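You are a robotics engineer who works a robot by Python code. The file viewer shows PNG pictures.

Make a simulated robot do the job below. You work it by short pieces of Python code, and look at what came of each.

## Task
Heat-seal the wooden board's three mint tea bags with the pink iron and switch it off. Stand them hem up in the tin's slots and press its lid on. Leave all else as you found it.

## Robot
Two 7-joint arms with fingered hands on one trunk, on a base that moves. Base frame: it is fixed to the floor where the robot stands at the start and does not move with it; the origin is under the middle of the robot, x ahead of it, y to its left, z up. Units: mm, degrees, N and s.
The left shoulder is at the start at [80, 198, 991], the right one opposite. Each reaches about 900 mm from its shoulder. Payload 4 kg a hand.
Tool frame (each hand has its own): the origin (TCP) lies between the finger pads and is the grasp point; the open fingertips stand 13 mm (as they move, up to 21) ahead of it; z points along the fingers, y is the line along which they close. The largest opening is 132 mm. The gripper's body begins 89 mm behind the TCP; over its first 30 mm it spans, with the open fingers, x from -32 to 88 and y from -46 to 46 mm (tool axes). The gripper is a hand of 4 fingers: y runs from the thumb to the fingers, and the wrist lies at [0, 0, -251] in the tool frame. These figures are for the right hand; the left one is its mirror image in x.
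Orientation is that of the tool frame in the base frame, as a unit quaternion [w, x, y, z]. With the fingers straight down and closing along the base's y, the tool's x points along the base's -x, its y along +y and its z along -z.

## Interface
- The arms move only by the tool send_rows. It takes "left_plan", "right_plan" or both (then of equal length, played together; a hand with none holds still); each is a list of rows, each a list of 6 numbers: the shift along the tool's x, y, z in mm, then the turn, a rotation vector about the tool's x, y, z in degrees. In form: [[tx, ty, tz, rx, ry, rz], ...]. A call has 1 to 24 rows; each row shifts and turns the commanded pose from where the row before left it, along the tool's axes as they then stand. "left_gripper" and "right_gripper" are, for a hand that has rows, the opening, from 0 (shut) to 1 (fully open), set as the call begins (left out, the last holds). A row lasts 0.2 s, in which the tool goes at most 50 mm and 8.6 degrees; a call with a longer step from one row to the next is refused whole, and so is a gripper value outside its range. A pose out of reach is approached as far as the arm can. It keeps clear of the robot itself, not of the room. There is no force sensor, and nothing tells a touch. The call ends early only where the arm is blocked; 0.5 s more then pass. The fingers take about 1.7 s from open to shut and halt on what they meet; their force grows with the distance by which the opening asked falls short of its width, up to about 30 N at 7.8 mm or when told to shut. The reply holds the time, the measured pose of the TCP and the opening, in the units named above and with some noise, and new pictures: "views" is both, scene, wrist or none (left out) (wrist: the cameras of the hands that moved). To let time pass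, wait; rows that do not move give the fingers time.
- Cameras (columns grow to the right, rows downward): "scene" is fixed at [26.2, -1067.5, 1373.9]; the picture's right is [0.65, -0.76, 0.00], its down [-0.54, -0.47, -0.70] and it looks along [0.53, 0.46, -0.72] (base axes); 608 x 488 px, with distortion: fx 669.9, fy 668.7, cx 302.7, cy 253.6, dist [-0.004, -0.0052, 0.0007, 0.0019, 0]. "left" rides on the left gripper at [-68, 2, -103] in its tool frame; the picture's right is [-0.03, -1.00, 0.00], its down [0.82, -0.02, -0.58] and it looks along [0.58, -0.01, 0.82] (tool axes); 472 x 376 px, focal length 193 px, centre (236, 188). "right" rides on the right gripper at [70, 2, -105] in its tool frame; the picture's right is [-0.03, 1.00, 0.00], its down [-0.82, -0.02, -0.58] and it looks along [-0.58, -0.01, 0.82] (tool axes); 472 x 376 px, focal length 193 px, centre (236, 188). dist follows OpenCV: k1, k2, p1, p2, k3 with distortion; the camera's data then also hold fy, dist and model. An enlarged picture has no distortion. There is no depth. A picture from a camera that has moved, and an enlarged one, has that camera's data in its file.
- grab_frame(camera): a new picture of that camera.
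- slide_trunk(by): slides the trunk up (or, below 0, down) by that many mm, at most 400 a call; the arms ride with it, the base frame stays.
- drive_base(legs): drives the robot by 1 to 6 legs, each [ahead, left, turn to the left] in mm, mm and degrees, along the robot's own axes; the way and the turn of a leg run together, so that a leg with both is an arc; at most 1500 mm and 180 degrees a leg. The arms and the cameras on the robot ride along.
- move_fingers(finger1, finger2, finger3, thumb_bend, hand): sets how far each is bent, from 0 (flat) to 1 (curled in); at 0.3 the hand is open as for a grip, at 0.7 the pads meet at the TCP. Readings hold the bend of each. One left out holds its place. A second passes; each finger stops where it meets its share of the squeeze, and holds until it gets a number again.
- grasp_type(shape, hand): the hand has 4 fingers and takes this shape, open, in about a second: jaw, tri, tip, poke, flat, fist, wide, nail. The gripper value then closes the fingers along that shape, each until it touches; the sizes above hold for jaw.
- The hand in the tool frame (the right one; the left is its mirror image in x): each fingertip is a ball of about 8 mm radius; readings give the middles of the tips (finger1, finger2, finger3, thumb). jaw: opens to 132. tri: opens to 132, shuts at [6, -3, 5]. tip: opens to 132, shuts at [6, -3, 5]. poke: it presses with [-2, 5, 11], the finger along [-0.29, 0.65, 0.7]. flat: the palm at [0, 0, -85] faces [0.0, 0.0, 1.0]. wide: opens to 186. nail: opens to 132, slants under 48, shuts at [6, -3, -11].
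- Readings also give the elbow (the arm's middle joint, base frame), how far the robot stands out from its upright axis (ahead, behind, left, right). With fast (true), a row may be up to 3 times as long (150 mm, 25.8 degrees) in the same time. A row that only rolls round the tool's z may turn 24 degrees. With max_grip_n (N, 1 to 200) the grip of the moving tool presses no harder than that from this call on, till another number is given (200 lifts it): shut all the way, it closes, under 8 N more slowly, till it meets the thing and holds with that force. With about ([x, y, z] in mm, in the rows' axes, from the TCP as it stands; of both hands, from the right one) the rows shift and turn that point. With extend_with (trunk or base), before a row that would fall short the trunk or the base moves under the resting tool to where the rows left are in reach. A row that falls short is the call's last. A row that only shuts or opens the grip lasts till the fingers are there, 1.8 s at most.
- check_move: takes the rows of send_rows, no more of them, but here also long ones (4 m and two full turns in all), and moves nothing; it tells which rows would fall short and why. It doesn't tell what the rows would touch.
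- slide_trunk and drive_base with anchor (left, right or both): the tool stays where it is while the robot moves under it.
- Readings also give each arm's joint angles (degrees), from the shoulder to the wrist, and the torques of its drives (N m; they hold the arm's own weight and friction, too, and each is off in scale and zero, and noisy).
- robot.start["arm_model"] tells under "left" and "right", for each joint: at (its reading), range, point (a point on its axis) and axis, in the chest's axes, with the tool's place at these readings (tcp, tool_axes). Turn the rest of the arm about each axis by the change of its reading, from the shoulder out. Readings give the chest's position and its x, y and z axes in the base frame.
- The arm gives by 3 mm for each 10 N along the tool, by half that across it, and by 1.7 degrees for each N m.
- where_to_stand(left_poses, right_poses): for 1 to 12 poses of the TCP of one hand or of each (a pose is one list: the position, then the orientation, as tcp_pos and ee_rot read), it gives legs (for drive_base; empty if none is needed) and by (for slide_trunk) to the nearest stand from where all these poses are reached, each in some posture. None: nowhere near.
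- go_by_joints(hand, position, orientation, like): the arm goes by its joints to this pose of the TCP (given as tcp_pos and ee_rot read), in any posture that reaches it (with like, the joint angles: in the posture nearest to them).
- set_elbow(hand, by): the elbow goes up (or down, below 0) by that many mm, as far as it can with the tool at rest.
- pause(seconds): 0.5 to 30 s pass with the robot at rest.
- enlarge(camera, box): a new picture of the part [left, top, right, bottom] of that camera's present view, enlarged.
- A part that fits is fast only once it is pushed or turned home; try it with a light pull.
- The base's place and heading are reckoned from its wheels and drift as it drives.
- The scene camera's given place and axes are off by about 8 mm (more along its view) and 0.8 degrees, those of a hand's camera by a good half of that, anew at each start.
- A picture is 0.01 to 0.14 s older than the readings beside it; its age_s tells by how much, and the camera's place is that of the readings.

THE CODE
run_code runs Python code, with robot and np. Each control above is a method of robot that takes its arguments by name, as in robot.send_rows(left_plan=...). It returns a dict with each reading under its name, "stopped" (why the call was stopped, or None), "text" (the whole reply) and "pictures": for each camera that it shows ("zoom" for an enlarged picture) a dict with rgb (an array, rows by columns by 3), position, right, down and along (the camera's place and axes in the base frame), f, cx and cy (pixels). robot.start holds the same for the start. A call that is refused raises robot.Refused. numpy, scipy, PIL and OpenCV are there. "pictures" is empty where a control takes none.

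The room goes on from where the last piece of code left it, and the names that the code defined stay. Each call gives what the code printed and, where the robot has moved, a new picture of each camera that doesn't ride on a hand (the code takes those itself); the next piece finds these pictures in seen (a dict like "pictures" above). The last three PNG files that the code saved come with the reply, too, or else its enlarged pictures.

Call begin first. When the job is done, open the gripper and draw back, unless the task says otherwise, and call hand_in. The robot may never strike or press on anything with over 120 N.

Request:
begin()

```text
The code runs in /workdir/runs/start0.
time: 0.0
left_tcp_pos: [442.1, 119.0, 442.9]
left_ee_rot: [-0.001, -0.001, 1.0, 0.0]
left_opening: 132.1
left_shape: jaw
left_bend: [0.3, 0.3, 0.3, 0.3]
left_fingertips: [[-17.8, 73.7, 4.4], [18.5, 74.5, 4.9], [18.7, -73.9, 5.0], [-18.3, -73.7, 5.0]]
left_joint angles: [-12.2, -2.4, 14.7, 89.3, 134.9, 127.0, -122.9]
left_joint torques: [0.8, 8.62, 8.07, 6.17, 0.06, 0.01, 0.16]
left_elbow: [140.3, 182.1, 669.4]
right_tcp_pos: [334.7, -198.0, 445.0]
right_ee_rot: [0.0, 0.0, 1.0, 0.0]
right_opening: 131.9
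right_shape: jaw
right_bend: [0.3, 0.3, 0.3, 0.3]
right_fingertips: [[17.6, 74.6, 5.2], [-17.9, 73.9, 6.0], [-17.7, -74.0, 5.2], [17.3, -74.0, 4.8]]
right_joint angles: [0.2, -29.2, 26.6, 102.9, 136.4, 124.7, 46.2]
right_joint torques: [-0.32, 2.96, 7.16, 6.13, 0.02, -0.01, 0.05]
right_elbow: [26.1, -196.7, 675.2]
trunk travel left (down, up): [-400.0, 440.0]
robot x, y, heading: [-0.5, 2.8, -0.0]
stands out: [537.0, 275.0, 278.0, 281.0]
chest position: [0.8, 0.1, 994.2]
chest axes: [[1.0, 0.0, -0.0012], [0.0, 1.0, 0.0002], [0.0012, -0.0002, 1.0]]
at 0 s; pictures: scene
```

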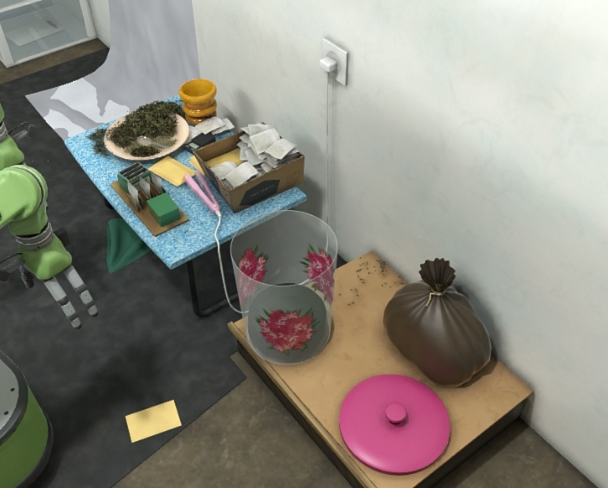

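```python
import json
from PIL import Image
print({k:(v if k not in('pictures','text') else None) for k,v in robot.start.items()})
r=robot.enlarge(camera='scene',box=[100,130,250,250])
print({k:v for k,v in r['pictures']['zoom'].items() if k!='rgb'}, r['pictures']['zoom']['rgb'].shape)
Image.fromarray(r['pictures']['zoom']['rgb']).save('a.png')
for c in ['left','right']:
    r=robot.grab_frame(camera=c)
    p=r['pictures'][c]
    print({k:v for k,v in p.items() if k!='rgb'})
    Image.fromarray(p['rgb']).resize((944,752),Image.LANCZOS).save(c+'.png')
```

```text
{'stopped': None, 'text': None, 'time': 0.0, 'left_tcp_pos': [442.1, 119.0, 442.9], 'left_ee_rot': [-0.001, -0.001, 1.0, 0.0], 'left_opening': 132.1, 'left_shape': 'jaw', 'left_bend': [0.3, 0.3, 0.3, 0.3], 'left_fingertips': [[-17.8, 73.7, 4.4], [18.5, 74.5, 4.9], [18.7, -73.9, 5.0], [-18.3, -73.7, 5.0]], 'left_joint angles': [-12.2, -2.4, 14.7, 89.3, 134.9, 127.0, -122.9], 'left_joint torques': [0.8, 8.62, 8.07, 6.17, 0.06, 0.01, 0.16], 'left_elbow': [140.3, 182.1, 669.4], 'right_tcp_pos': [334.7, -198.0, 445.0], 'right_ee_rot': [0.0, 0.0, 1.0, 0.0], 'right_opening': 131.9, 'right_shape': 'jaw', 'right_bend': [0.3, 0.3, 0.3, 0.3], 'right_fingertips': [[17.6, 74.6, 5.2], [-17.9, 73.9, 6.0], [-17.7, -74.0, 5.2], [17.3, -74.0, 4.8]], 'right_joint angles': [0.2, -29.2, 26.6, 102.9, 136.4, 124.7, 46.2], 'right_joint torques': [-0.32, 2.96, 7.16, 6.13, 0.02, -0.01, 0.05], 'right_elbow': [26.1, -196.7, 675.2], 'trunk travel left (down, up)': [-400.0, 440.0], 'robot x, y, heading': [-0.5, 2.8, -0.0], 'stands out': [537.0, 275.0, 278.0, 281.0], 'chest position': [0.8, 0.1, 994.2], 'chest axes': [[1.0, 0.0, -0.0012], [0.0, 1.0, 0.0002], [0.0012, -0.0002, 1.0]], 'pictures': None, 'arm_model': {'left': {'at': [-12.16, -2.37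, 14.74, 89.26, 134.9, 127.02, -122.94], 'range': [[-107.0, 107.0], [-66.0, 124.0], [-26.0, 95.0], [2.0, 147.0], [-164.0, 164.0], [-164.0, 164.0], [-172.0, 172.0]], 'point': [[78.7, 197.7, 97.2], [78.8, 197.7, -2.8], [72.2, 199.1, -170.6], [142.0, 184.1, -326.8], [242.6, 162.5, -342.3], [441.2, 119.7, -300.3], [441.3, 119.7, -370.3]], 'axis': [[-0.0012, 0.0002, 1.0], [-0.2106, -0.9776, -0.0001], [-0.2106, -0.9776, -0.0001], [-0.2106, -0.9776, -0.0001], [-0.9573, 0.2062, -0.2027], [-0.4717, 0.7268, 0.4993], [-0.0015, 0.0002, 1.0]], 'slides': [False, False, False, False, False, False, False], 'tcp': [441.5, 119.6, -551.6], 'tool_axes': [[-1.0, -0.0001, -0.0015], [-0.0001, 1.0, -0.0002], [0.0015, -0.0002, -1.0]]}, 'right': {'at': [0.16, -29.24, 26.58, 102.88, 136.35, 124.71, 46.19], 'range': [[-107.0, 107.0], [-66.0, 124.0], [-26.0, 95.0], [2.0, 147.0], [-164.0, 164.0], [-164.0, 164.0], [-172.0, 172.0]], 'point': [[78.7, -197.3, 97.3], [78.8, -197.3, -2.7], [-3.1, -197.2, -149.4], [25.3, -197.3, -318.8], [127.9, -197.5, -336.8], [332.0, -198.1, -299.7], [332.1, -198.1, -369.7]], 'axis': [[0.0012, -0.0002, -1.0], [-0.0027, -1.0, 0.0002], [-0.0027, -1.0, 0.0002], [-0.0027, -1.0, 0.0002], [0.9839, -0.0026, 0.1787], [0.6006, 0.6249, -0.4988], [0.0019, 0.0004, -1.0]], 'slides': [False, False, False, False, False, False, False], 'tcp': [332.5, -198.0, -551.0], 'tool_axes': [[-1.0, 0.0004, -0.0019], [0.0004, 1.0, 0.0004], [0.0019, 0.0004, -1.0]]}}}
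{'position': array([   26.2, -1067.5,  1373.9]), 'right': array([ 0.6543, -0.7562,  0.    ]), 'down': array([-0.5429, -0.4698, -0.6961]), 'along': array([ 0.5264,  0.4555, -0.7179]), 'f': 2703.8, 'cx': 820.5, 'cy': 500.9, 'age_s': 0.117} (486, 608, 3)
{'position': array([510.6, 120.7, 546.2]), 'right': array([ 2.610e-02, -9.997e-01,  9.000e-04]), 'down': array([-0.8154, -0.0207,  0.5785]), 'along': array([-0.5783, -0.0158, -0.8156]), 'f': 192.9, 'cx': 236.0, 'cy': 188.0, 'age_s': 0.026}
{'position': array([ 264. , -197.4,  548.3]), 'right': array([0.0255, 0.9997, 0.002 ]), 'down': array([ 0.8163, -0.022 ,  0.5772]), 'along': array([ 0.577 , -0.013 , -0.8166]), 'f': 192.9, 'cx': 236.0, 'cy': 188.0, 'age_s': 0.029}
at 0 s; pictures: a.png, left.png, right.png
```

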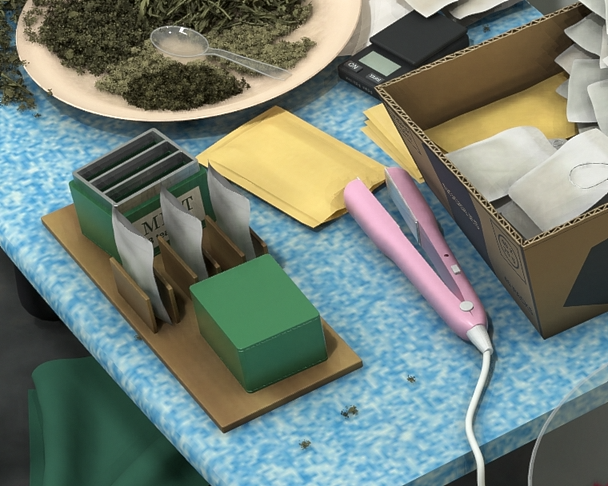

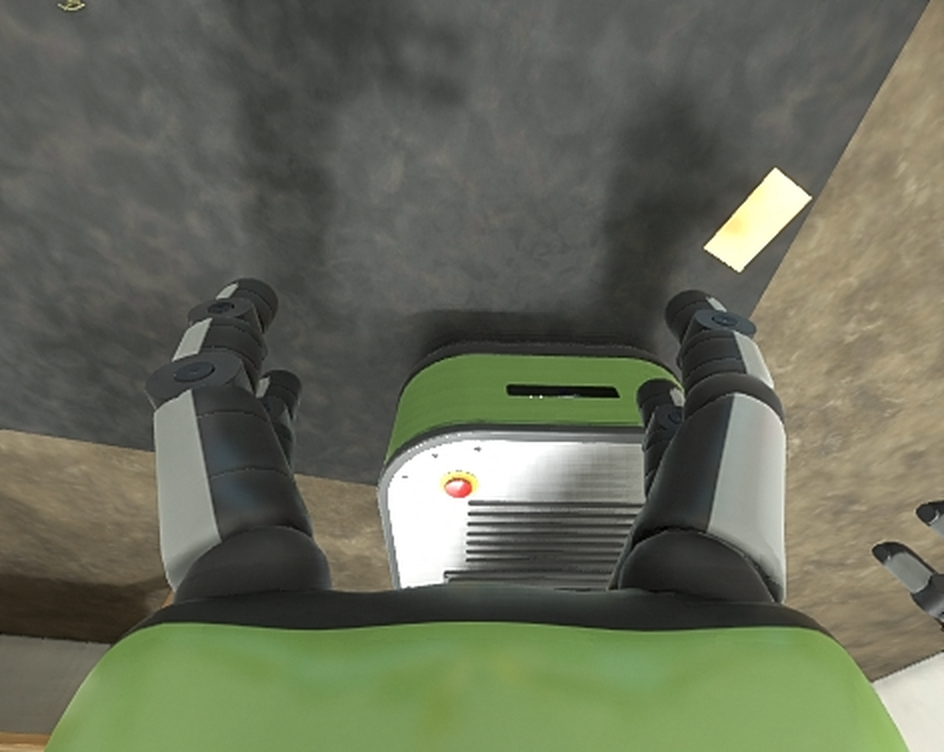

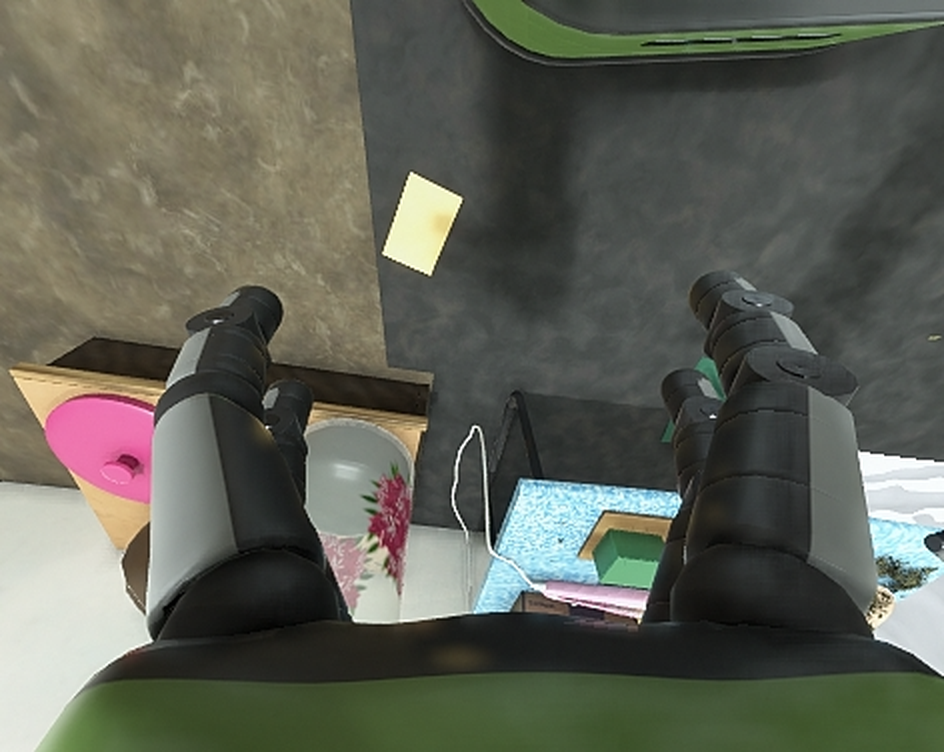

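```python
def zoom(cam,box,name,scale=1.6):
    r=robot.enlarge(camera=cam,box=box)
    p=r['pictures']['zoom']
    im=Image.fromarray(p['rgb'])
    im=im.resize((int(im.width*scale),int(im.height*scale)),Image.LANCZOS)
    im.save(name)
    return p
z1=zoom('scene',[105,150,195,230],'a.png')
z2=zoom('scene',[170,160,245,225],'b.png')
z3=zoom('scene',[50,60,350,330],'c.png')
for z in (z1,z2,z3): print(z['f'],z['cx'],z['cy'],z['rgb'].shape)
```

```text
4055.7 1230.3 629.6 (486, 608, 3)
4992.4 1014.7 699.7 (486, 608, 3)
1201.2 489.0 348.9 (486, 608, 3)
at 0 s; pictures: a.png, b.png, c.png
```

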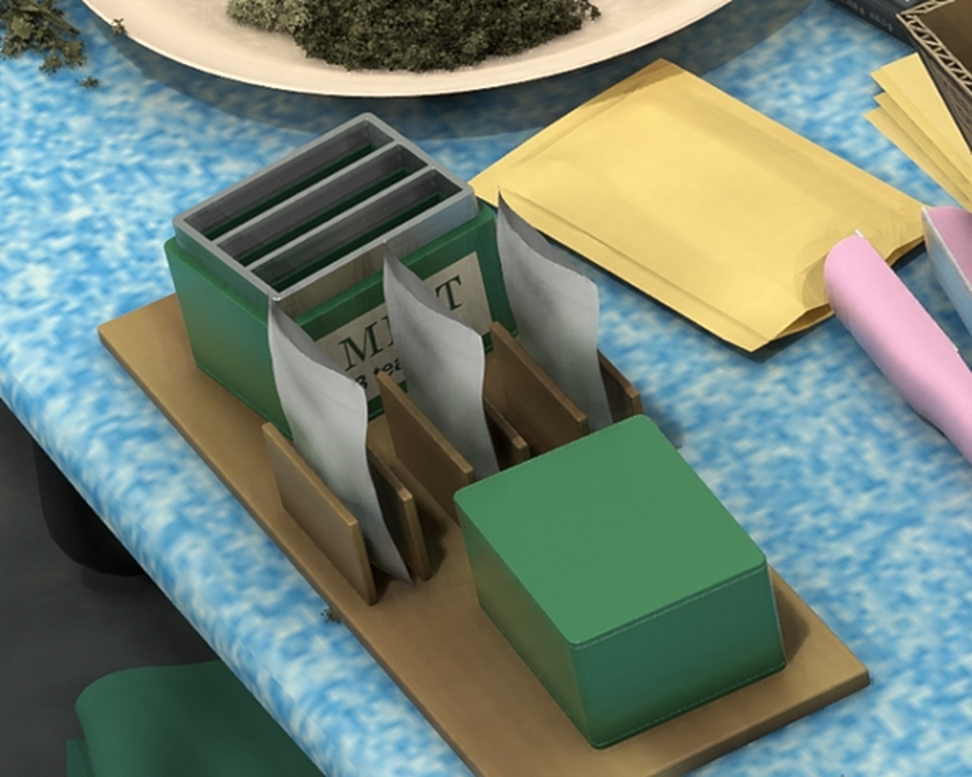

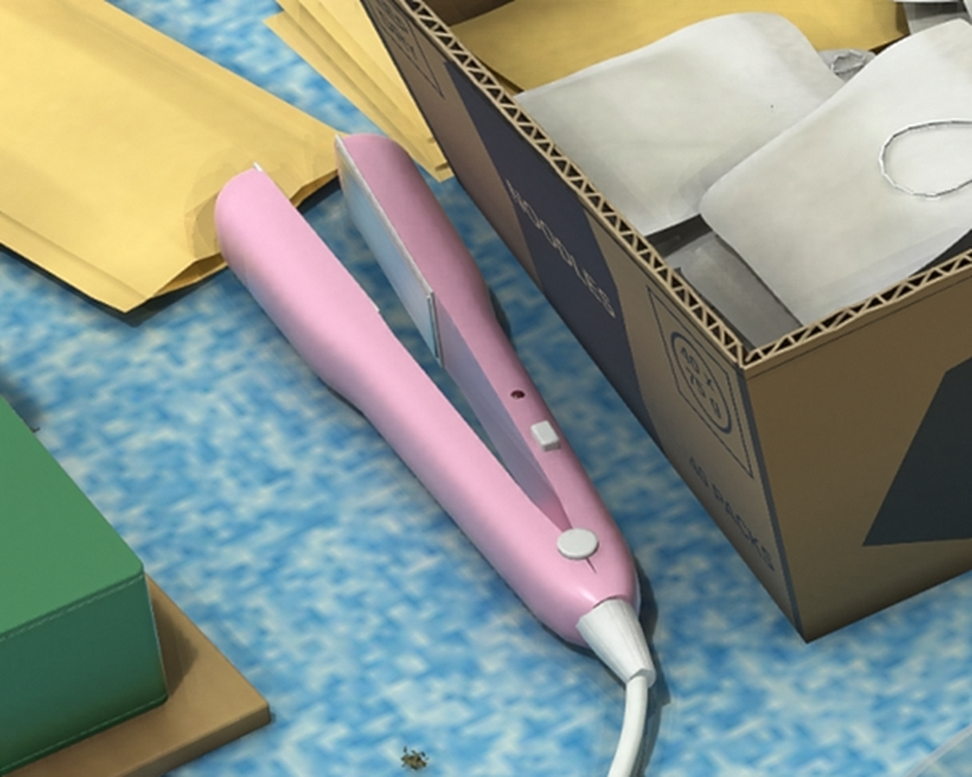

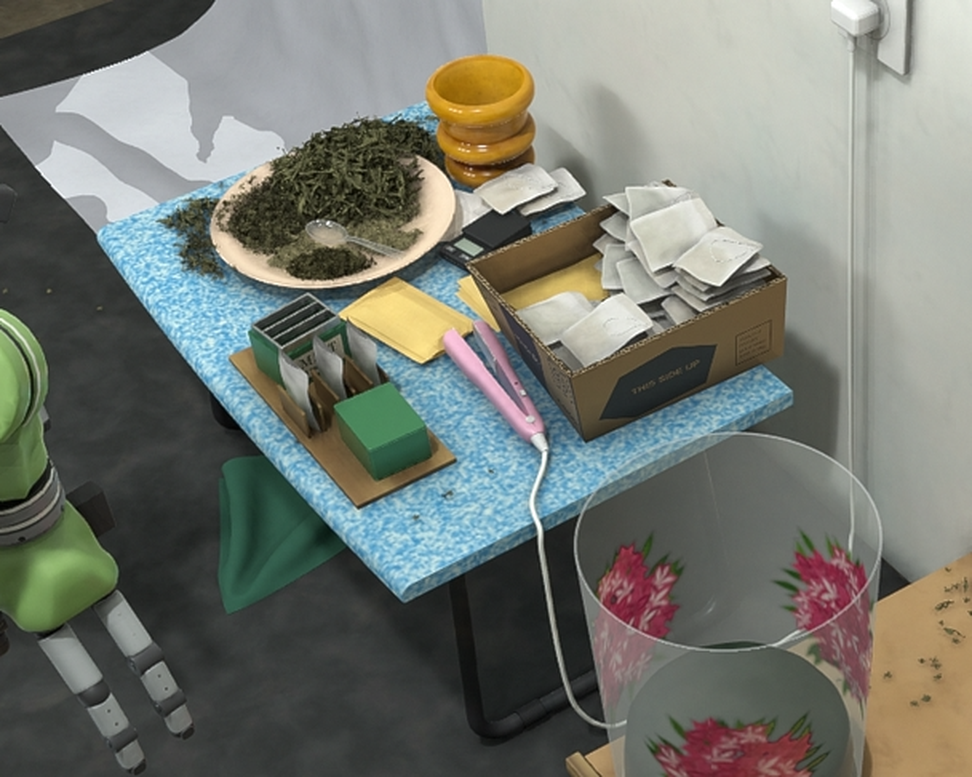

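```python
import cv2
from scipy.spatial.transform import Rotation as Rot
np.set_printoptions(precision=1,suppress=True,linewidth=160)
def ray(p,u,v,s=1.0):
    u=(u+0.5)/s-0.5; v=(v+0.5)/s-0.5
    d=np.array(p['along'])+np.array(p['right'])*(u-p['cx'])/p['f']+np.array(p['down'])*(v-p['cy'])/p.get('fy',p['f'])
    return np.array(p['position'],float),d/np.linalg.norm(d)
def onz(p,u,v,z,s=1.0):
    o,d=ray(p,u,v,s); return o+d*(z-o[2])/d[2]
def tri(*rs):
    A=np.zeros((3,3));b=np.zeros(3)
    for o,d in rs:
        M=np.eye(3)-np.outer(d,d);A+=M;b+=M@o
    x=np.linalg.solve(A,b)
    return x,[round(float(np.linalg.norm(np.cross(x-o,d))),1) for o,d in rs]
def proj(p,X,s=1.0):
    d=np.array(X,float)-p['position']
    z=d@p['along']
    u=p['cx']+p['f']*(d@p['right'])/z; v=p['cy']+p.get('fy',p['f'])*(d@p['down'])/z
    return np.array([(u+0.5)*s-0.5,(v+0.5)*s-0.5])
pr=robot.grab_frame(camera='right')['pictures']['right']
print(tri(ray(z3,405,587,1.6),ray(pr,520,479,2)))
print(tri(ray(z3,360,503,1.6),ray(pr,604,511,2)))
print(tri(ray(z3,456,459,1.6),ray(pr,579,556,2)))
p0=robot.start['pictures']['scene']
print(tri(ray(p0,125,415),ray(pr,412,172,2)))
print(tri(ray(p0,181,427),ray(pr,430,275,2)))
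```

```text
(array([ 625.3, -149. ,  250.6]), [2.5, 2.5])
(array([661.7, -52.8, 264.3]), [3.3, 3.3])
(array([749.4, -73.3, 267.7]), [5.6, 5.6])
(array([ 338.2, -267.4,   69.6]), [14.4, 14.4])
(array([ 490. , -279.5, -118.2]), [20.1, 20.1])
at 0 s; pictures: none, as the robot has not moved
```

```python
for n,uv in dict(env1=(125,415),env2=(175,401),env3=(181,427),env4=(131,442),cloth1=(108,272),cloth2=(108,220),cloth3=(150,252),leg=(200,315),plat=(232,340)).items():
    print(n,onz(p0,*uv,0))
for uv in [(412,172),(463,198),(430,275),(383,254)]: print('r',onz(pr,*uv,0,2))
for n,uv in dict(tabA=(405,587),tabB=(98,232),tabC=(792,388),boardA=(360,503),boardB=(456,459),boardC=(229,355),boxA=(585,441),boxB=(783,358)).items():
    print(n,onz(z3,*uv,258,1.6))
for n,uv in dict(tipA=(257,165),tipB=(340,135),hinge=(577,543),btn=(545,433),led=(517,394),cord=(640,680)).items():
    print(n,onz(z2,*uv,285,1.6))
print(onz(p0,240,320,130),onz(p0,228,325,130))
pl=robot.grab_frame(camera='left')['pictures']['left']
for uv in [(440,345),(660,350),(385,470),(550,345)]: print('base',onz(pl,*uv,30,2),onz(pl,*uv,200,2))
```

```text
env1 [ 370.2 -225.9    0. ]
env2 [ 470.9 -285.3    0. ]
env3 [ 434.1 -347.1    0. ]
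env4 [ 335.5 -290.4   -0. ]
cloth1 [625.1 167.2   0. ]
cloth2 [757.5 338.5   0. ]
cloth3 [752.4 139.1   0. ]
leg [ 687.4 -139.1    0. ]
plat [ 684.7 -260.3    0. ]
r [ 332.5 -274.6    0. ]
r [ 364.5 -211.3    0. ]
r [ 467.4 -263.8    0. ]
r [ 435.  -327.8    0. ]
tabA [ 623.5 -152.4  258. ]
tabB [743.7 430.1 258. ]
tabC [1008.8 -228.1  258. ]
boardA [663.  -51.4 258. ]
boardB [751.7 -71.8 258. ]
boardC [711.1 185.1 258. ]
boxA [ 839.7 -138.8  258. ]
boxB [1034.7 -195.2  258. ]
tipA [848.6  32.3 285. ]
tipB [867.2  26.4 285. ]
hinge [ 808.8 -107.6  285. ]
btn [828.3 -77.9 285. ]
led [833.  -64.6 285. ]
cord [ 788.4 -147.   285. ]
[ 676.2 -309.4  130. ] [ 647.1 -298.7  130. ]
base [203.2 162.6  30. ] [304.4 148.8 200. ]
base [ 202.9 -181.3   30. ] [304.2 -81.9 200. ]
base [-86.8 278.   30. ] [110.  226.2 200. ]
base [207.5  -7.9  30. ] [307.3  34.4 200. ]
at 0 s; pictures: none, as the robot has not moved
```

```python
S=dict(robot.start)
def upd(r):
    for k,v in r.items():
        if k not in('pictures','text'): S[k]=v
    if r.get('stopped'): print('STOPPED:',r['stopped'])
    return r
def q2R(q): return Rot.from_quat([q[1],q[2],q[3],q[0]]).as_matrix()
def R2q(R):
    q=Rot.from_matrix(R).as_quat(); return [float(q[3]),float(q[0]),float(q[1]),float(q[2])]
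def pose(h): return np.array(S[h+'_tcp_pos'],float),q2R(S[h+'_ee_rot'])
def Rz(a): return Rot.from_euler('z',a,degrees=True).as_matrix()
def Rx(a): return Rot.from_euler('x',a,degrees=True).as_matrix()
def Ry(a): return Rot.from_euler('y',a,degrees=True).as_matrix()
RD=np.diag([-1.,1,-1])
def down(yaw): return Rz(yaw)@RD
def mkrows(p0,R0,p1,R1,v=40,w=7.5,n=None):
    rv=Rot.from_matrix(R0.T@R1).as_rotvec()
    if n is None: n=max(1,int(np.ceil(max(np.linalg.norm(p1-p0)/v,np.degrees(np.linalg.norm(rv))/w)-1e-6)))
    rows=[];R=R0.copy();dR=Rot.from_rotvec(rv/n).as_matrix()
    for i in range(n):
        rows.append([float(x) for x in list(R.T@((p1-p0)/n))+list(np.degrees(rv/n))]);R=R@dR
    return rows
def st(h):
    p,R=pose(h)
    print(h,'t=%.1f'%S['time'],'p',p,'z',np.round(R[:,2],3).tolist(),'yaw %.1f'%np.degrees(np.arctan2(-R[0,1],R[1,1])),'open',S[h+'_opening'],'J',S[h+'_joint angles'])
def send(h,rows,g=None,**kw):
    for i in range(0,len(rows),24):
        a={h+'_plan':rows[i:i+24]}
        if g is not None and i==0: a[h+'_gripper']=float(g)
        r=upd(robot.send_rows(**a,**kw))
        if r.get('stopped'): print(r['text'][:600]); break
    return r
def move(h,p=None,R=None,d=None,v=40,w=7.5,g=None,quiet=False,**kw):
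    p0,R0=pose(h)
    p1=p0.copy() if p is None else np.array(p,float)
    if d is not None: p1=p1+np.array(d,float)
    R1=R0 if R is None else R
    r=send(h,mkrows(p0,R0,p1,R1,v,w),g,**kw)
    if not quiet: st(h)
    e=np.linalg.norm(pose(h)[0]-p1)
    if e>3: print('  POS ERR',pose(h)[0]-p1)
    return r
def chk(h,p,R):
    p0,R0=pose(h)
    r=robot.check_move(**{h+'_plan':mkrows(p0,R0,np.array(p,float),R,n=6)})
    print(r['text'][:700])
def snap(cam,name=None,s=2):
    p=robot.grab_frame(camera=cam)['pictures'][cam]
    if name:
        im=Image.fromarray(p['rgb']); im.resize((int(im.width*s),int(im.height*s)),Image.LANCZOS).save(name)
    return p
move('left',d=[-60,0,70]); move('right',d=[0,0,70])
r=upd(robot.drive_base(legs=[[0,110,0],[240,0,0]])); print(r['text'])
```

```text
left t=1.9 p [383.  120.7 512.3] z [-0.002, -0.0, -1.0] yaw 0.1 open 132.1 J [-14.4, -17.7, 29.4, 101.7, 118.4, 149.7, -137.2]
right t=3.4 p [ 333.5 -200.   514.9] z [-0.002, 0.002, -1.0] yaw -0.0 open 131.9 J [0.4, -34.7, 39.6, 105.9, 123.0, 144.1, 32.6]
  POS ERR [-0.1 -2.7 -2.2]
time: 6.4
left_tcp_pos: [618.8, 227.4, 512.1]
left_ee_rot: [-0.002, -0.001, 1.0, 0.0]
left_opening: 132.1
left_shape: jaw
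left_bend: [0.3, 0.3, 0.3, 0.3]
left_fingertips: [[-17.8, 73.7, 4.4], [18.5, 74.5, 4.9], [18.7, -73.9, 5.0], [-18.3, -73.7, 5.0]]
left_joint angles: [-14.3, -17.8, 29.4, 101.7, 118.5, 149.7, -137.2]
left_joint torques: [0.88, 5.53, 7.82, 6.01, 0.07, -0.05, 0.2]
left_elbow: [333.6, 297.4, 672.4]
right_tcp_pos: [569.1, -92.5, 515.0]
right_ee_rot: [-0.001, -0.001, 1.0, 0.001]
right_opening: 131.9
right_shape: jaw
right_bend: [0.3, 0.3, 0.3, 0.3]
right_fingertips: [[17.6, 74.6, 5.2], [-17.9, 73.9, 6.0], [-17.7, -74.0, 5.2], [17.3, -74.0, 4.8]]
right_joint angles: [0.4, -34.7, 39.7, 106.0, 122.9, 144.1, 32.6]
right_joint torques: [-0.13, 2.53, 7.72, 5.89, 0.05, -0.07, 0.08]
right_elbow: [269.8, -93.1, 685.7]
trunk travel left (down, up): [-400.0, 440.0]
robot x, y, heading: [236.2, 108.7, 0.2]
stands out: [478.0, 275.0, 280.0, 282.0]
chest position: [236.9, 106.6, 993.4]
chest axes: [[1.0, 0.0026, -0.0016], [-0.0026, 1.0, 0.0002], [0.0016, -0.0002, 1.0]]
at 6 s; pictures: scene
```

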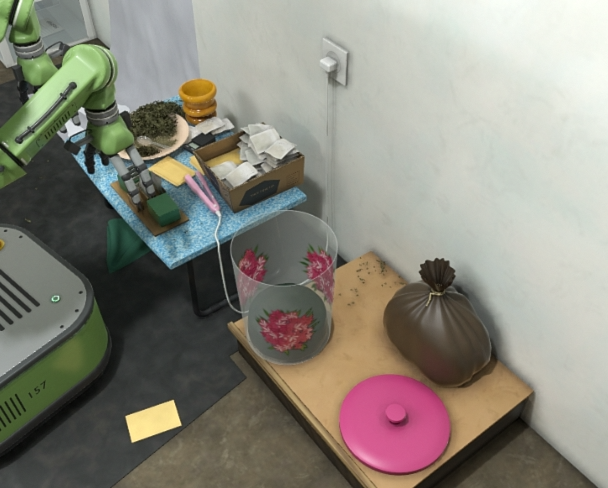

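```python
move('left',p=[600,300,500])
move('right',p=[690,50,440],R=down(-11.5))
A1=snap('right','a.png')
A1z=zoom('right',[156,130,316,260],'b.png')
```

```text
left t=7.2 p [597.9 301.8 500.2] z [-0.002, -0.004, -1.0] yaw 0.1 open 132.1 J [-0.5, -23.6, 29.3, 105.4, 122.9, 144.5, -146.8]
right t=8.9 p [689.7  51.4 438.3] z [-0.009, -0.005, -1.0] yaw -11.4 open 131.9 J [-20.8, 1.8, 17.2, 79.8, 137.1, 123.1, 79.7]
at 9 s; pictures: scene, a.png, b.png
```

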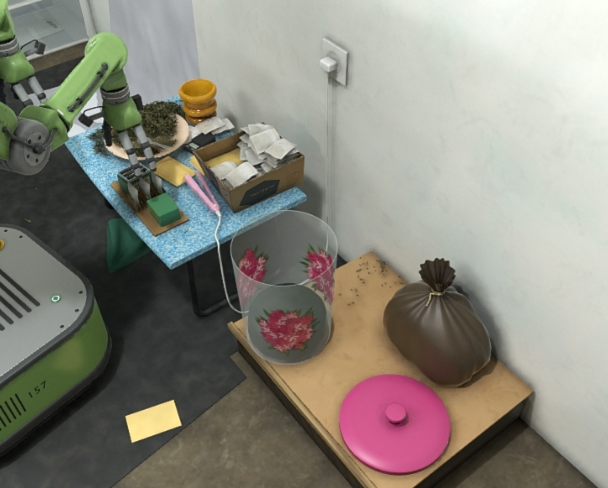

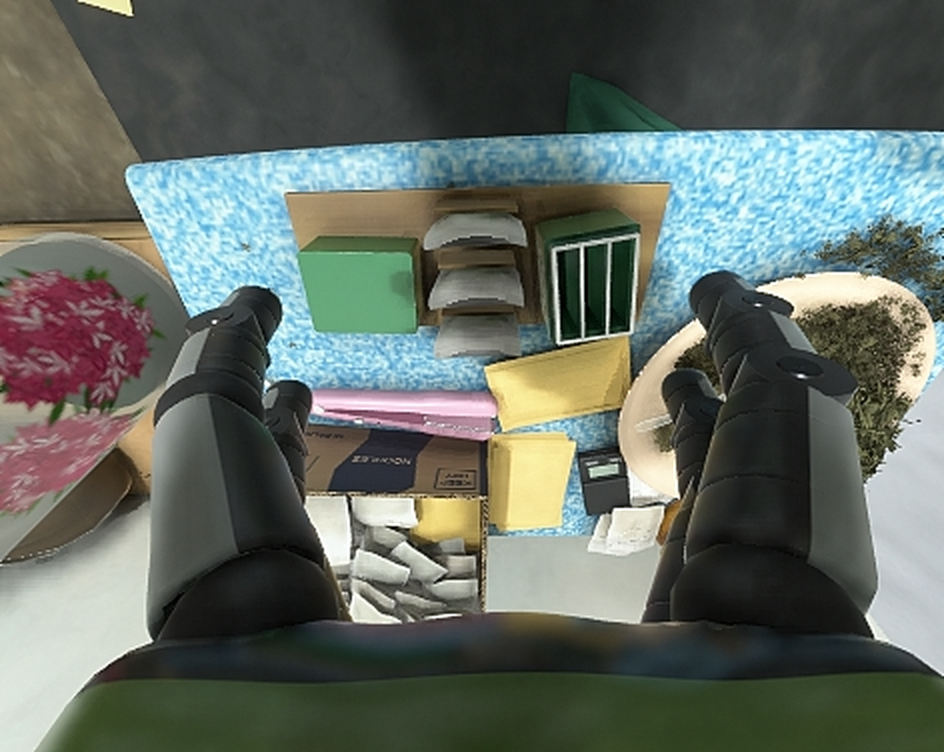

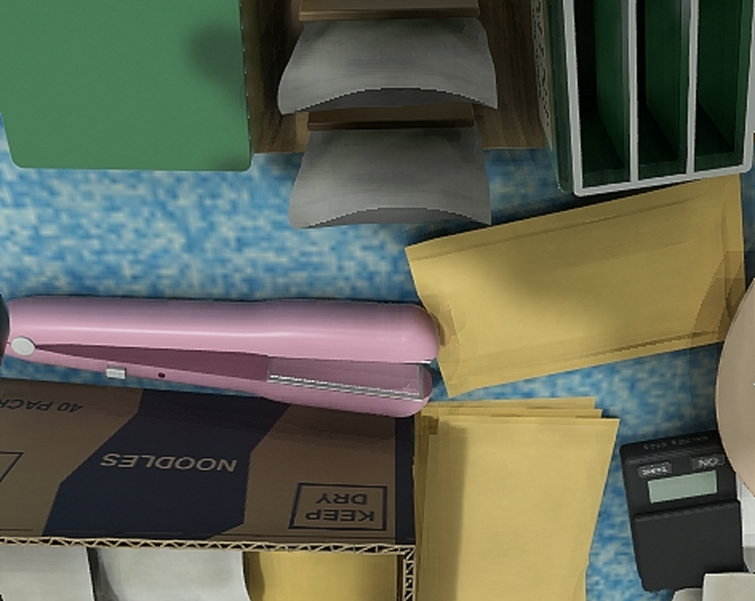

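```python
def zoom(cam,box,name,scale=2):
    r=robot.enlarge(camera=cam,box=[int(round(b)) for b in box])
    p=r['pictures']['zoom']
    im=Image.fromarray(p['rgb'])
    im=im.resize((int(im.width*scale),int(im.height*scale)),Image.LANCZOS)
    im.save(name); p['s']=scale
    return p
CAM={}
def look(cam,X,wmm,name,scale=2,key=None):
    p=snap(cam)
    u,v=proj(p,X); d=(np.array(X)-p['position'])@p['along']
    H,W=p['rgb'].shape[:2]
    hw=max(W/12,wmm/2*p['f']/d); hh=hw*H/W
    hw=min(hw,W/2); hh=min(hh,H/2)
    u=np.clip(u,hw,W-hw); v=np.clip(v,hh,H-hh)
    z=zoom(cam,[u-hw,v-hh,u+hw,v+hh],name,scale)
    if key: CAM[key]=z; Image.fromarray(z['rgb']).save('k_'+key+'.png')
    return z
def rk(key,u,v): return ray(CAM[key],u,v,CAM[key]['s'])
def zk(key,u,v,z): return onz(CAM[key],u,v,z,CAM[key]['s'])
def pk(key,X): return proj(CAM[key],X,CAM[key]['s'])
look('right',[730,65,310],290,'a.png',key='A')
move('right',p=[795,35,430],R=down(-11.5))
look('right',[730,65,310],290,'b.png',key='B')
look('right',[830,-40,280],260,'c.png',key='Bi')
```

```text
right t=10.6 p [797.8  31.7 432.7] z [0.006, -0.001, -1.0] yaw -11.5 open 131.9 J [-14.3, 23.8, 8.8, 58.1, 144.5, 109.7, 80.5]
  POS ERR [ 2.8 -3.3  2.7]
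at 11 s; pictures: scene, k_B.png, c.png, k_Bi.png
```

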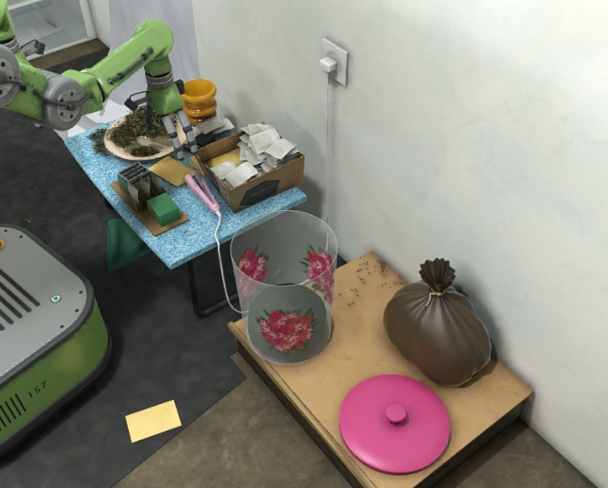

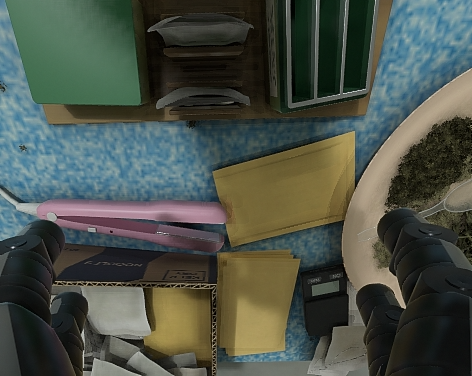

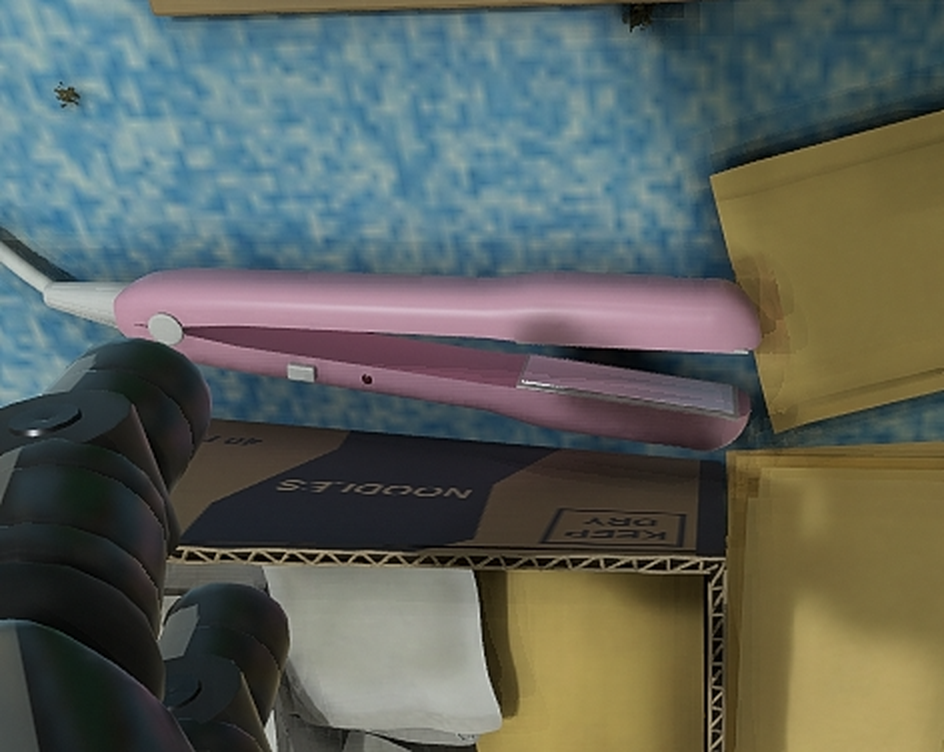

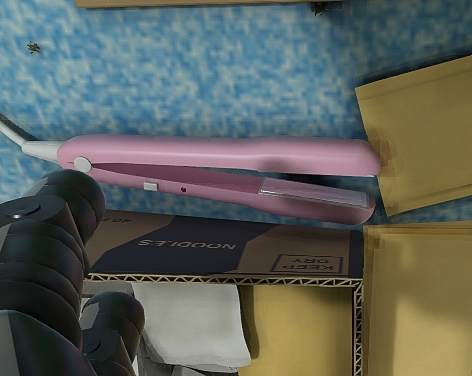

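```python
def look(cam,X,wmm,name,scale=2,key=None):
    p=snap(cam)
    u,v=proj(p,X); d=(np.array(X)-p['position'])@p['along']
    H,W=p['rgb'].shape[:2]
    hw=max(W/12,wmm/2*p['f']/d); hh=hw*H/W
    hw=min(hw,W/2); hh=min(hh,H/2)
    u=np.clip(u,hw,W-hw); v=np.clip(v,hh,H-hh)
    z=zoom(cam,[u-hw,v-hh,u+hw,v+hh],name,scale)
    if key: CAM[key]=z
    return z
def show(key,name,pts=(),lines=()):
    z=CAM[key]; s=z['s']
    im=np.array(Image.fromarray(z['rgb']).resize((int(z['rgb'].shape[1]*s),int(z['rgb'].shape[0]*s)),Image.LANCZOS))
    for X in pts:
        u,v=pk(key,X); cv2.circle(im,(int(round(u)),int(round(v))),3,(255,0,0),-1)
    for L in lines:
        P=np.array([pk(key,X) for X in L]).round().astype(np.int32); cv2.polylines(im,[P],False,(255,255,0),1,cv2.LINE_AA)
    Image.fromarray(im).save(name)
upd(robot.pause(seconds=0.5)); st('right')
show('A','a.png')
move('right',p=[740,-40,420],R=down(78.5))
look('right',[730,65,310],220,'b.png',key='C')
look('right',[830,-40,280],260,'c.png',key='Ci')
```

```text
right t=11.1 p [797.7  31.7 432.6] z [0.006, -0.001, -1.0] yaw -11.5 open 131.9 J [-14.3, 23.8, 8.8, 58.1, 144.6, 109.7, 80.5]
right t=14.0 p [736.8 -37.1 419.5] z [-0.003, 0.003, -1.0] yaw 78.5 open 131.9 J [-7.0, 4.3, 20.8, 68.3, 142.5, 114.3, -19.1]
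  POS ERR [-3.2  2.9 -0.5]
at 14 s; pictures: scene, a.png, b.png, c.png
```

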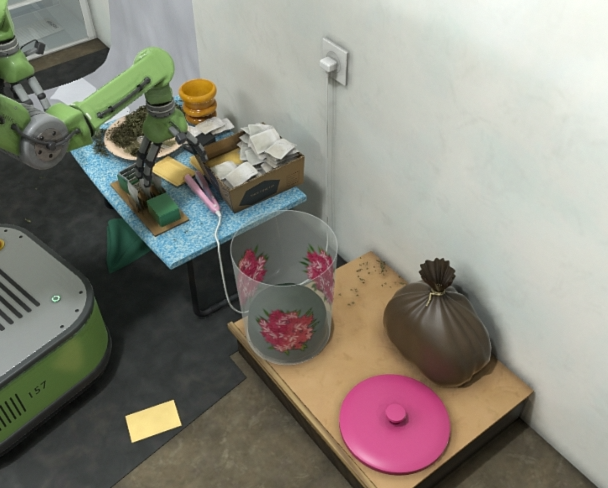

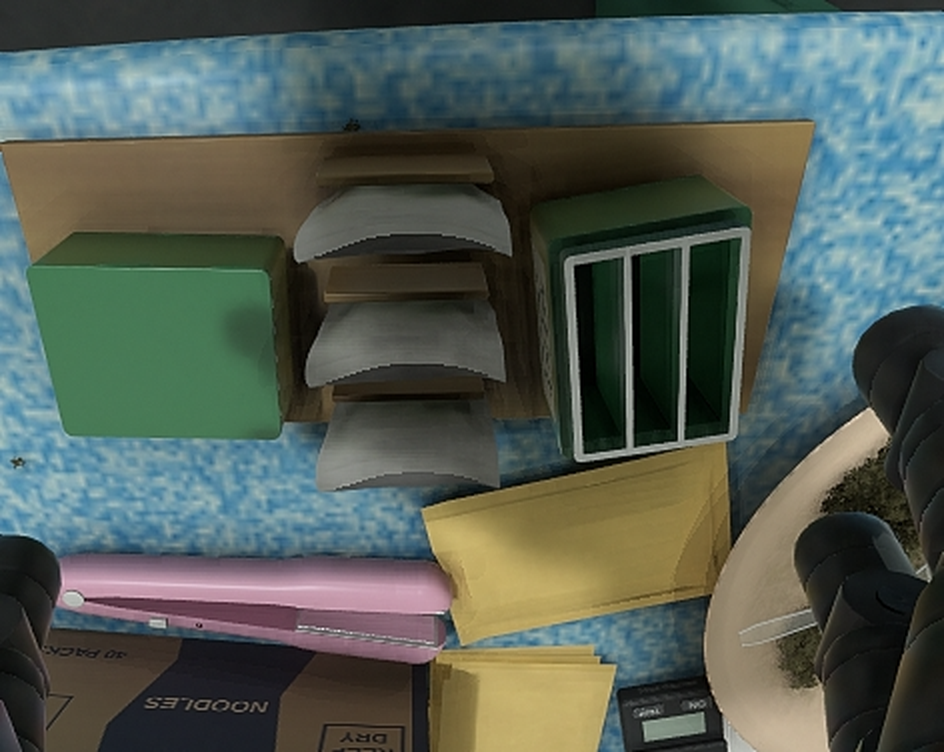

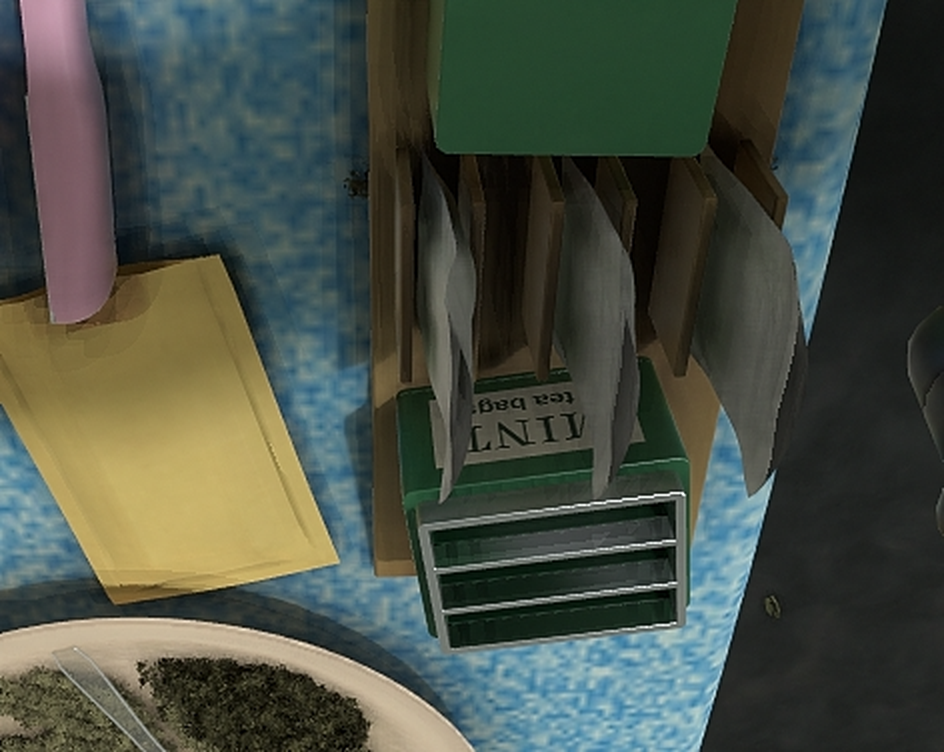

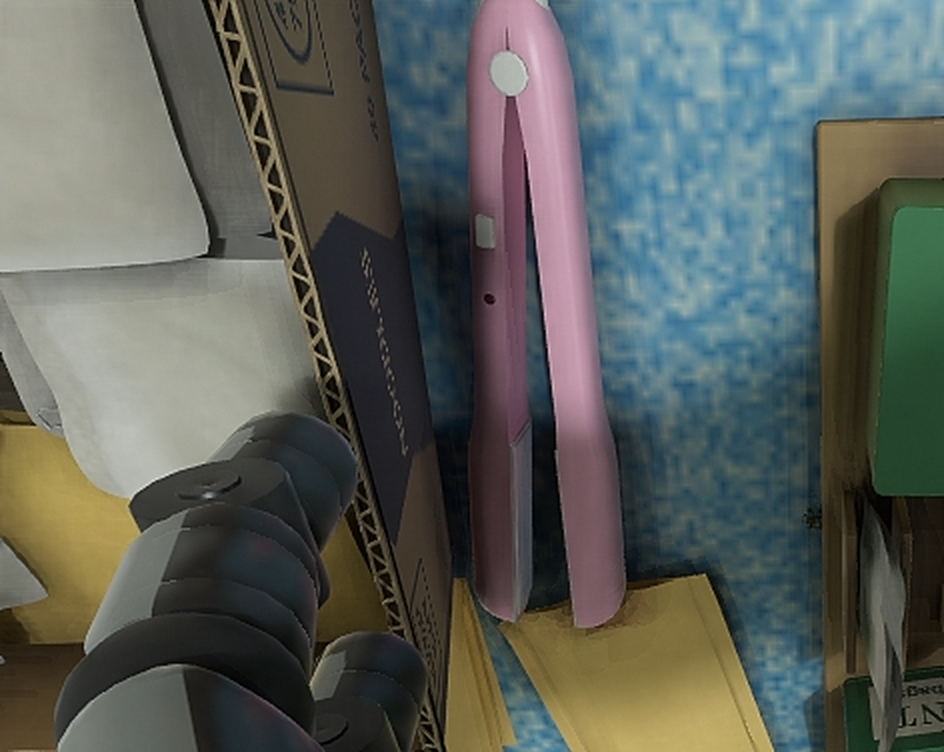

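```python
TY=-11.5; TR=Rz(TY); TO=np.array([730.,65,0])
def toT(X): return TR.T@(np.array(X,float)-TO)
def frT(u,v=None,z=None):
    X=np.array(u if v is None else [u,v,z],float); return TR@X+TO
def T3(n,*obs):
    X,e=tri(*[rk(*o) for o in obs]); print(n,X,'T',toT(X),e); return X
hinge=T3('hinge',('A',72,598),('Bi',165,327),('Ci',509,72))
btn=T3('btn',('A',158,624),('Bi',301,374),('Ci',484,231))
led=T3('led',('A',199,625),('Bi',367,378),('Ci',489,298))
T3('plate far rear top',('A',298,629),('Bi',518,386),('Ci',511,446))
T3('plate far tip top',('A',433,644),('Bi',737,415),('Ci',514,619))
T3('plate near tip top',('Bi',748,352),('Ci',576,626))
T3('board corner far-right',('Bi',153,14),('Ci',817,122))
T3('env corner',('A',423,508),('Bi',711,177),('Ci',707,574),('C',219,256))
T3('env corner2',('A',461,644),('Bi',776,433),('Ci',502,623))
T3('bag3 L',('A',499,486),('C',442,501))
T3('bag2 L',('A',504,381),('C',598,498))
T3('bag1 L',('A',512,256),('C',752,495))
T3('bag3 R',('A',318,490),('C',457,258))
T3('bag2 R',('A',307,386),('C',622,255))
T3('bag1 R',('A',297,262),('C',790,250))
T3('tin near R',('A',565,256),('C',685,492))
T3('tin near L',('A',750,227),('C',685,627))
T3('tin far R',('A',575,461),('C',419,524))
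T3('tin far L',('A',737,439),('C',444,652))
T3('lid near L',('A',271,269),('C',708,156))
T3('lid far L',('A',282,439),('C',435,153),('Ci',873,495))
T3('lid far R',('A',64,436),('Ci',894,206))
```

```text
hinge [ 790.9 -103.4  297.4] T [  93.3 -152.9  297.4] [2.4, 2.3, 4.7]
btn [809.4 -75.  299. ] T [ 105.7 -121.4  299. ] [2.7, 2.4, 5.0]
led [815.2 -60.2 296.9] T [ 108.4 -105.7  296.9] [2.5, 2.2, 4.6]
plate far rear top [825.7 -22.5 297.3] T [111.2 -66.7 297.3] [2.6, 2.2, 4.7]
plate far tip top [846.2  30.  298.1] T [120.9 -11.1 298.1] [1.2, 2.2, 3.3]
plate near tip top [829.4  37.1 296.3] T [102.9  -7.6 296.3] [3.1, 3.1]
board corner far-right [727.6 -78.6 278.4] T [  26.2 -141.2  278.4] [3.3, 3.3]
env corner [788.2  36.4 283.4] T [ 62.8 -16.4 283.4] [3.2, 3.9, 3.7, 3.2]
env corner2 [859.3  39.  285.6] T [131.9   0.3 285.6] [2.0, 3.1, 5.0]
bag3 L [742.2  66.  350.3] T [ 11.8   3.4 350.3] [3.1, 3.1]
bag2 L [711.   71.7 350.9] T [-20.    2.8 350.9] [3.3, 3.3]
bag1 L [680.4  78.  350.8] T [-51.3   2.9 350.8] [3.5, 3.5]
bag3 R [732.3  13.8 344.8] T [ 12.5 -49.7 344.8] [6.7, 6.7]
bag2 R [702.2  19.8 343.8] T [-18.2 -49.9 343.8] [5.9, 5.9]
bag1 R [671.5  26.3 342. ] T [-49.6 -49.6 342. ] [5.4, 5.4]
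tin near R [689.8  92.7 332.3] T [-44.9  19.1 332.3] [2.9, 2.9]
tin near L [692.4 137.7 333.9] T [-51.3  63.7 333.9] [2.7, 2.7]
tin far R [750.2  89.3 332.5] T [ 15.   27.8 332.5] [2.8, 2.8]
tin far L [752.5 135.3 333.2] T [  8.1  73.4 333.2] [3.0, 3.0]
lid near L [679.   15.4 319.6] T [-40.1 -58.8 319.6] [3.9, 3.9]
lid far L [729.6   2.3 318.7] T [ 12.1 -61.5 318.7] [4.4, 2.2, 2.1]
lid far R [714.4 -62.8 319.8] T [  10.2 -128.4  319.8] [3.4, 3.4]
at 14 s; pictures: none, as the robot has not moved
```

```python
def hires(cam,n=2):
    W,H=(472,376) if cam!='scene' else (608,488)
    tiles=[]
    for j in range(n):
        for i in range(n):
            box=[i*W//n,j*H//n,(i+1)*W//n,(j+1)*H//n]
            tiles.append(robot.enlarge(camera=cam,box=box)['pictures']['zoom'])
    return tiles
t=hires('right')
for p in t: print(p['f'],p['cx'],p['cy'],p['position'],np.round(p['along'],4).tolist(),p['rgb'].shape)
VIEWS={'right':[],'left':[]}
def addview(cam):
    tl=hires(cam)
    VIEWS[cam].append(tl)
addview('right')
for p,R in [([770,0,440],down(35)),([720,20,440],down(-11.5)),([720,0,430],down(-55)),([760,20,440],Ry(-20)@down(-11.5)),([760,0,440],Rx(20)@down(78.5)),([740,-20,440],Rx(-15)@down(78.5)),([720,-20,440],down(125)),([680,-20,430],Ry(-20)@down(78.5))]:
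    move('right',p=p,R=R); addview('right')
```

```text
385.8 472.0 376.0 [ 722.3 -106.1  522.9] [0.1298, 0.5656, -0.8144] (376, 472, 3)
385.8 0.0 376.0 [ 722.3 -106.1  522.9] [0.1298, 0.5656, -0.8144] (376, 472, 3)
385.8 472.0 0.0 [ 722.3 -106.1  522.9] [0.1298, 0.5656, -0.8144] (376, 472, 3)
385.8 0.0 0.0 [ 722.3 -106.1  522.9] [0.1298, 0.5656, -0.8144] (376, 472, 3)
right t=15.7 p [771.7  -0.7 440.2] z [0.009, 0.005, -1.0] yaw 34.8 open 131.9 J [-11.0, 13.3, 16.7, 64.8, 141.7, 115.7, 27.8]
right t=17.5 p [719.8  22.9 441. ] z [-0.0, -0.002, -1.0] yaw -11.7 open 131.9 J [-15.5, 4.7, 17.1, 76.7, 138.0, 121.8, 75.5]
  POS ERR [-0.2  2.9  1. ]
right t=19.2 p [719.2  -3.1 428.7] z [-0.005, -0.004, -1.0] yaw -54.8 open 131.9 J [-12.3, 5.8, 13.2, 78.0, 138.8, 120.2, 116.2]
  POS ERR [-0.8 -3.1 -1.3]
right t=20.9 p [760.3  23.2 441.4] z [0.346, -0.002, -0.938] yaw -11.0 open 131.9 J [-17.5, -1.2, 13.2, 86.4, 145.3, 94.7, 90.8]
  POS ERR [0.3 3.2 1.4]
right t=24.0 p [759.7  -2.2 439.9] z [-0.002, 0.347, -0.938] yaw 79.5 open 131.9 J [-0.1, 10.4, 15.4, 68.7, 161.9, 115.6, -25.4]
right t=25.5 p [740.4 -20.8 439.3] z [-0.003, -0.26, -0.966] yaw 78.7 open 131.9 J [-17.7, 9.1, 19.3, 66.4, 122.6, 123.3, -15.1]
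right t=27.3 p [719.3 -18.7 439.8] z [-0.004, 0.002, -1.0] yaw 125.0 open 131.9 J [-10.0, -0.8, 26.2, 72.5, 138.4, 121.3, -66.5]
right t=29.2 p [680.2 -19.  433.4] z [0.35, -0.001, -0.937] yaw 78.1 open 131.9 J [-14.3, -19.8, 19.2, 98.4, 147.1, 93.1, -2.0]
  POS ERR [0.2 1.  3.4]
at 29 s; pictures: scene, 079_zoom.png, 080_zoom.png, 081_zoom.png
```

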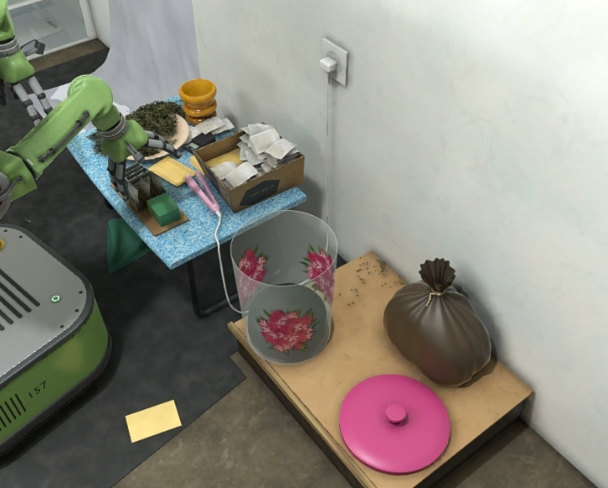

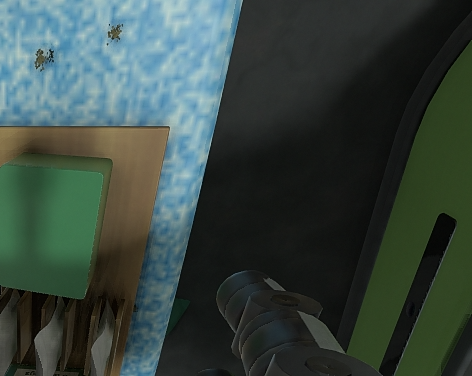

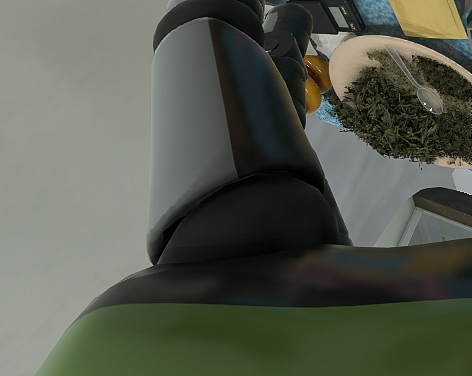

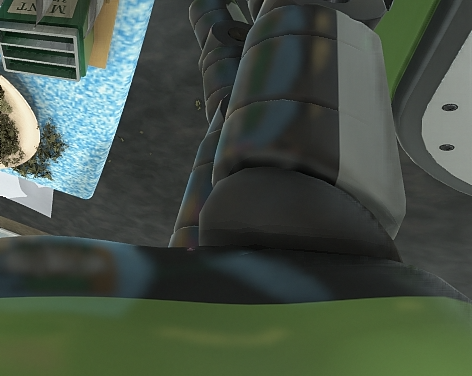

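```python
move('right',p=[640,-190,480],R=down(78.5))
move('left',p=[640,200,490],R=down(78.5))
for p,R in [([730,110,450],down(78.5)),([740,60,440],down(125)),([730,50,440],down(168.5)),([700,50,440],down(215)),([760,60,440],Ry(-20)@down(168.5)),([730,40,440],Rx(-20)@down(78.5)),([730,50,440],down(35)),([700,80,440],Ry(-20)@down(78.5))]:
    move('left',p=p,R=R); addview('left')
snap('left','a.png')
```

```text
right t=30.6 p [ 639.9 -192.2  477.2] z [0.001, 0.011, -1.0] yaw 78.4 open 131.9 J [17.8, -17.5, 35.4, 87.9, 130.8, 134.2, -55.7]
  POS ERR [-0.1 -2.2 -2.8]
left t=33.9 p [641.4 197.4 491.9] z [0.004, -0.005, -1.0] yaw 78.4 open 132.1 J [-18.0, -5.3, 13.8, 103.7, 121.7, 145.8, -52.1]
  POS ERR [ 1.4 -2.6  1.9]
left t=35.2 p [730.  109.2 448.7] z [-0.008, 0.006, -1.0] yaw 78.4 open 132.1 J [-25.3, 19.6, 2.1, 77.4, 136.8, 123.8, -29.5]
left t=37.0 p [739.8  61.8 441.5] z [0.004, -0.006, -1.0] yaw 125.5 open 132.1 J [-29.9, 26.7, -1.8, 70.2, 141.5, 116.1, 26.5]
left t=38.5 p [730.5  47.8 439.4] z [0.002, 0.004, -1.0] yaw 168.2 open 132.1 J [-31.9, 27.1, -2.5, 70.0, 141.0, 116.0, 71.3]
left t=40.2 p [698.5  50.6 439.8] z [-0.003, 0.001, -1.0] yaw -144.7 open 132.1 J [-33.5, 21.2, -1.2, 77.6, 138.7, 120.7, 117.4]
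left t=42.0 p [762.9  60.4 440.3] z [0.342, -0.005, -0.94] yaw 169.2 open 132.1 J [-34.1, 16.2, -0.5, 81.3, 140.0, 96.1, 83.7]
left t=44.8 p [730.3  40.1 441.7] z [0.036, -0.34, -0.94] yaw 85.5 open 132.1 J [-23.8, 16.1, 2.8, 77.6, 164.5, 104.5, -14.1]
left t=46.8 p [728.1  50.2 439.5] z [0.001, 0.003, -1.0] yaw 35.2 open 132.1 J [-31.7, 22.9, 5.5, 66.3, 141.3, 115.9, -62.0]
left t=48.5 p [701.9  82.  440.4] z [0.339, -0.0, -0.941] yaw 77.9 open 132.1 J [-36.6, 2.1, 6.5, 91.3, 137.2, 100.8, -6.6]
at 48 s; pictures: scene, a.png
```

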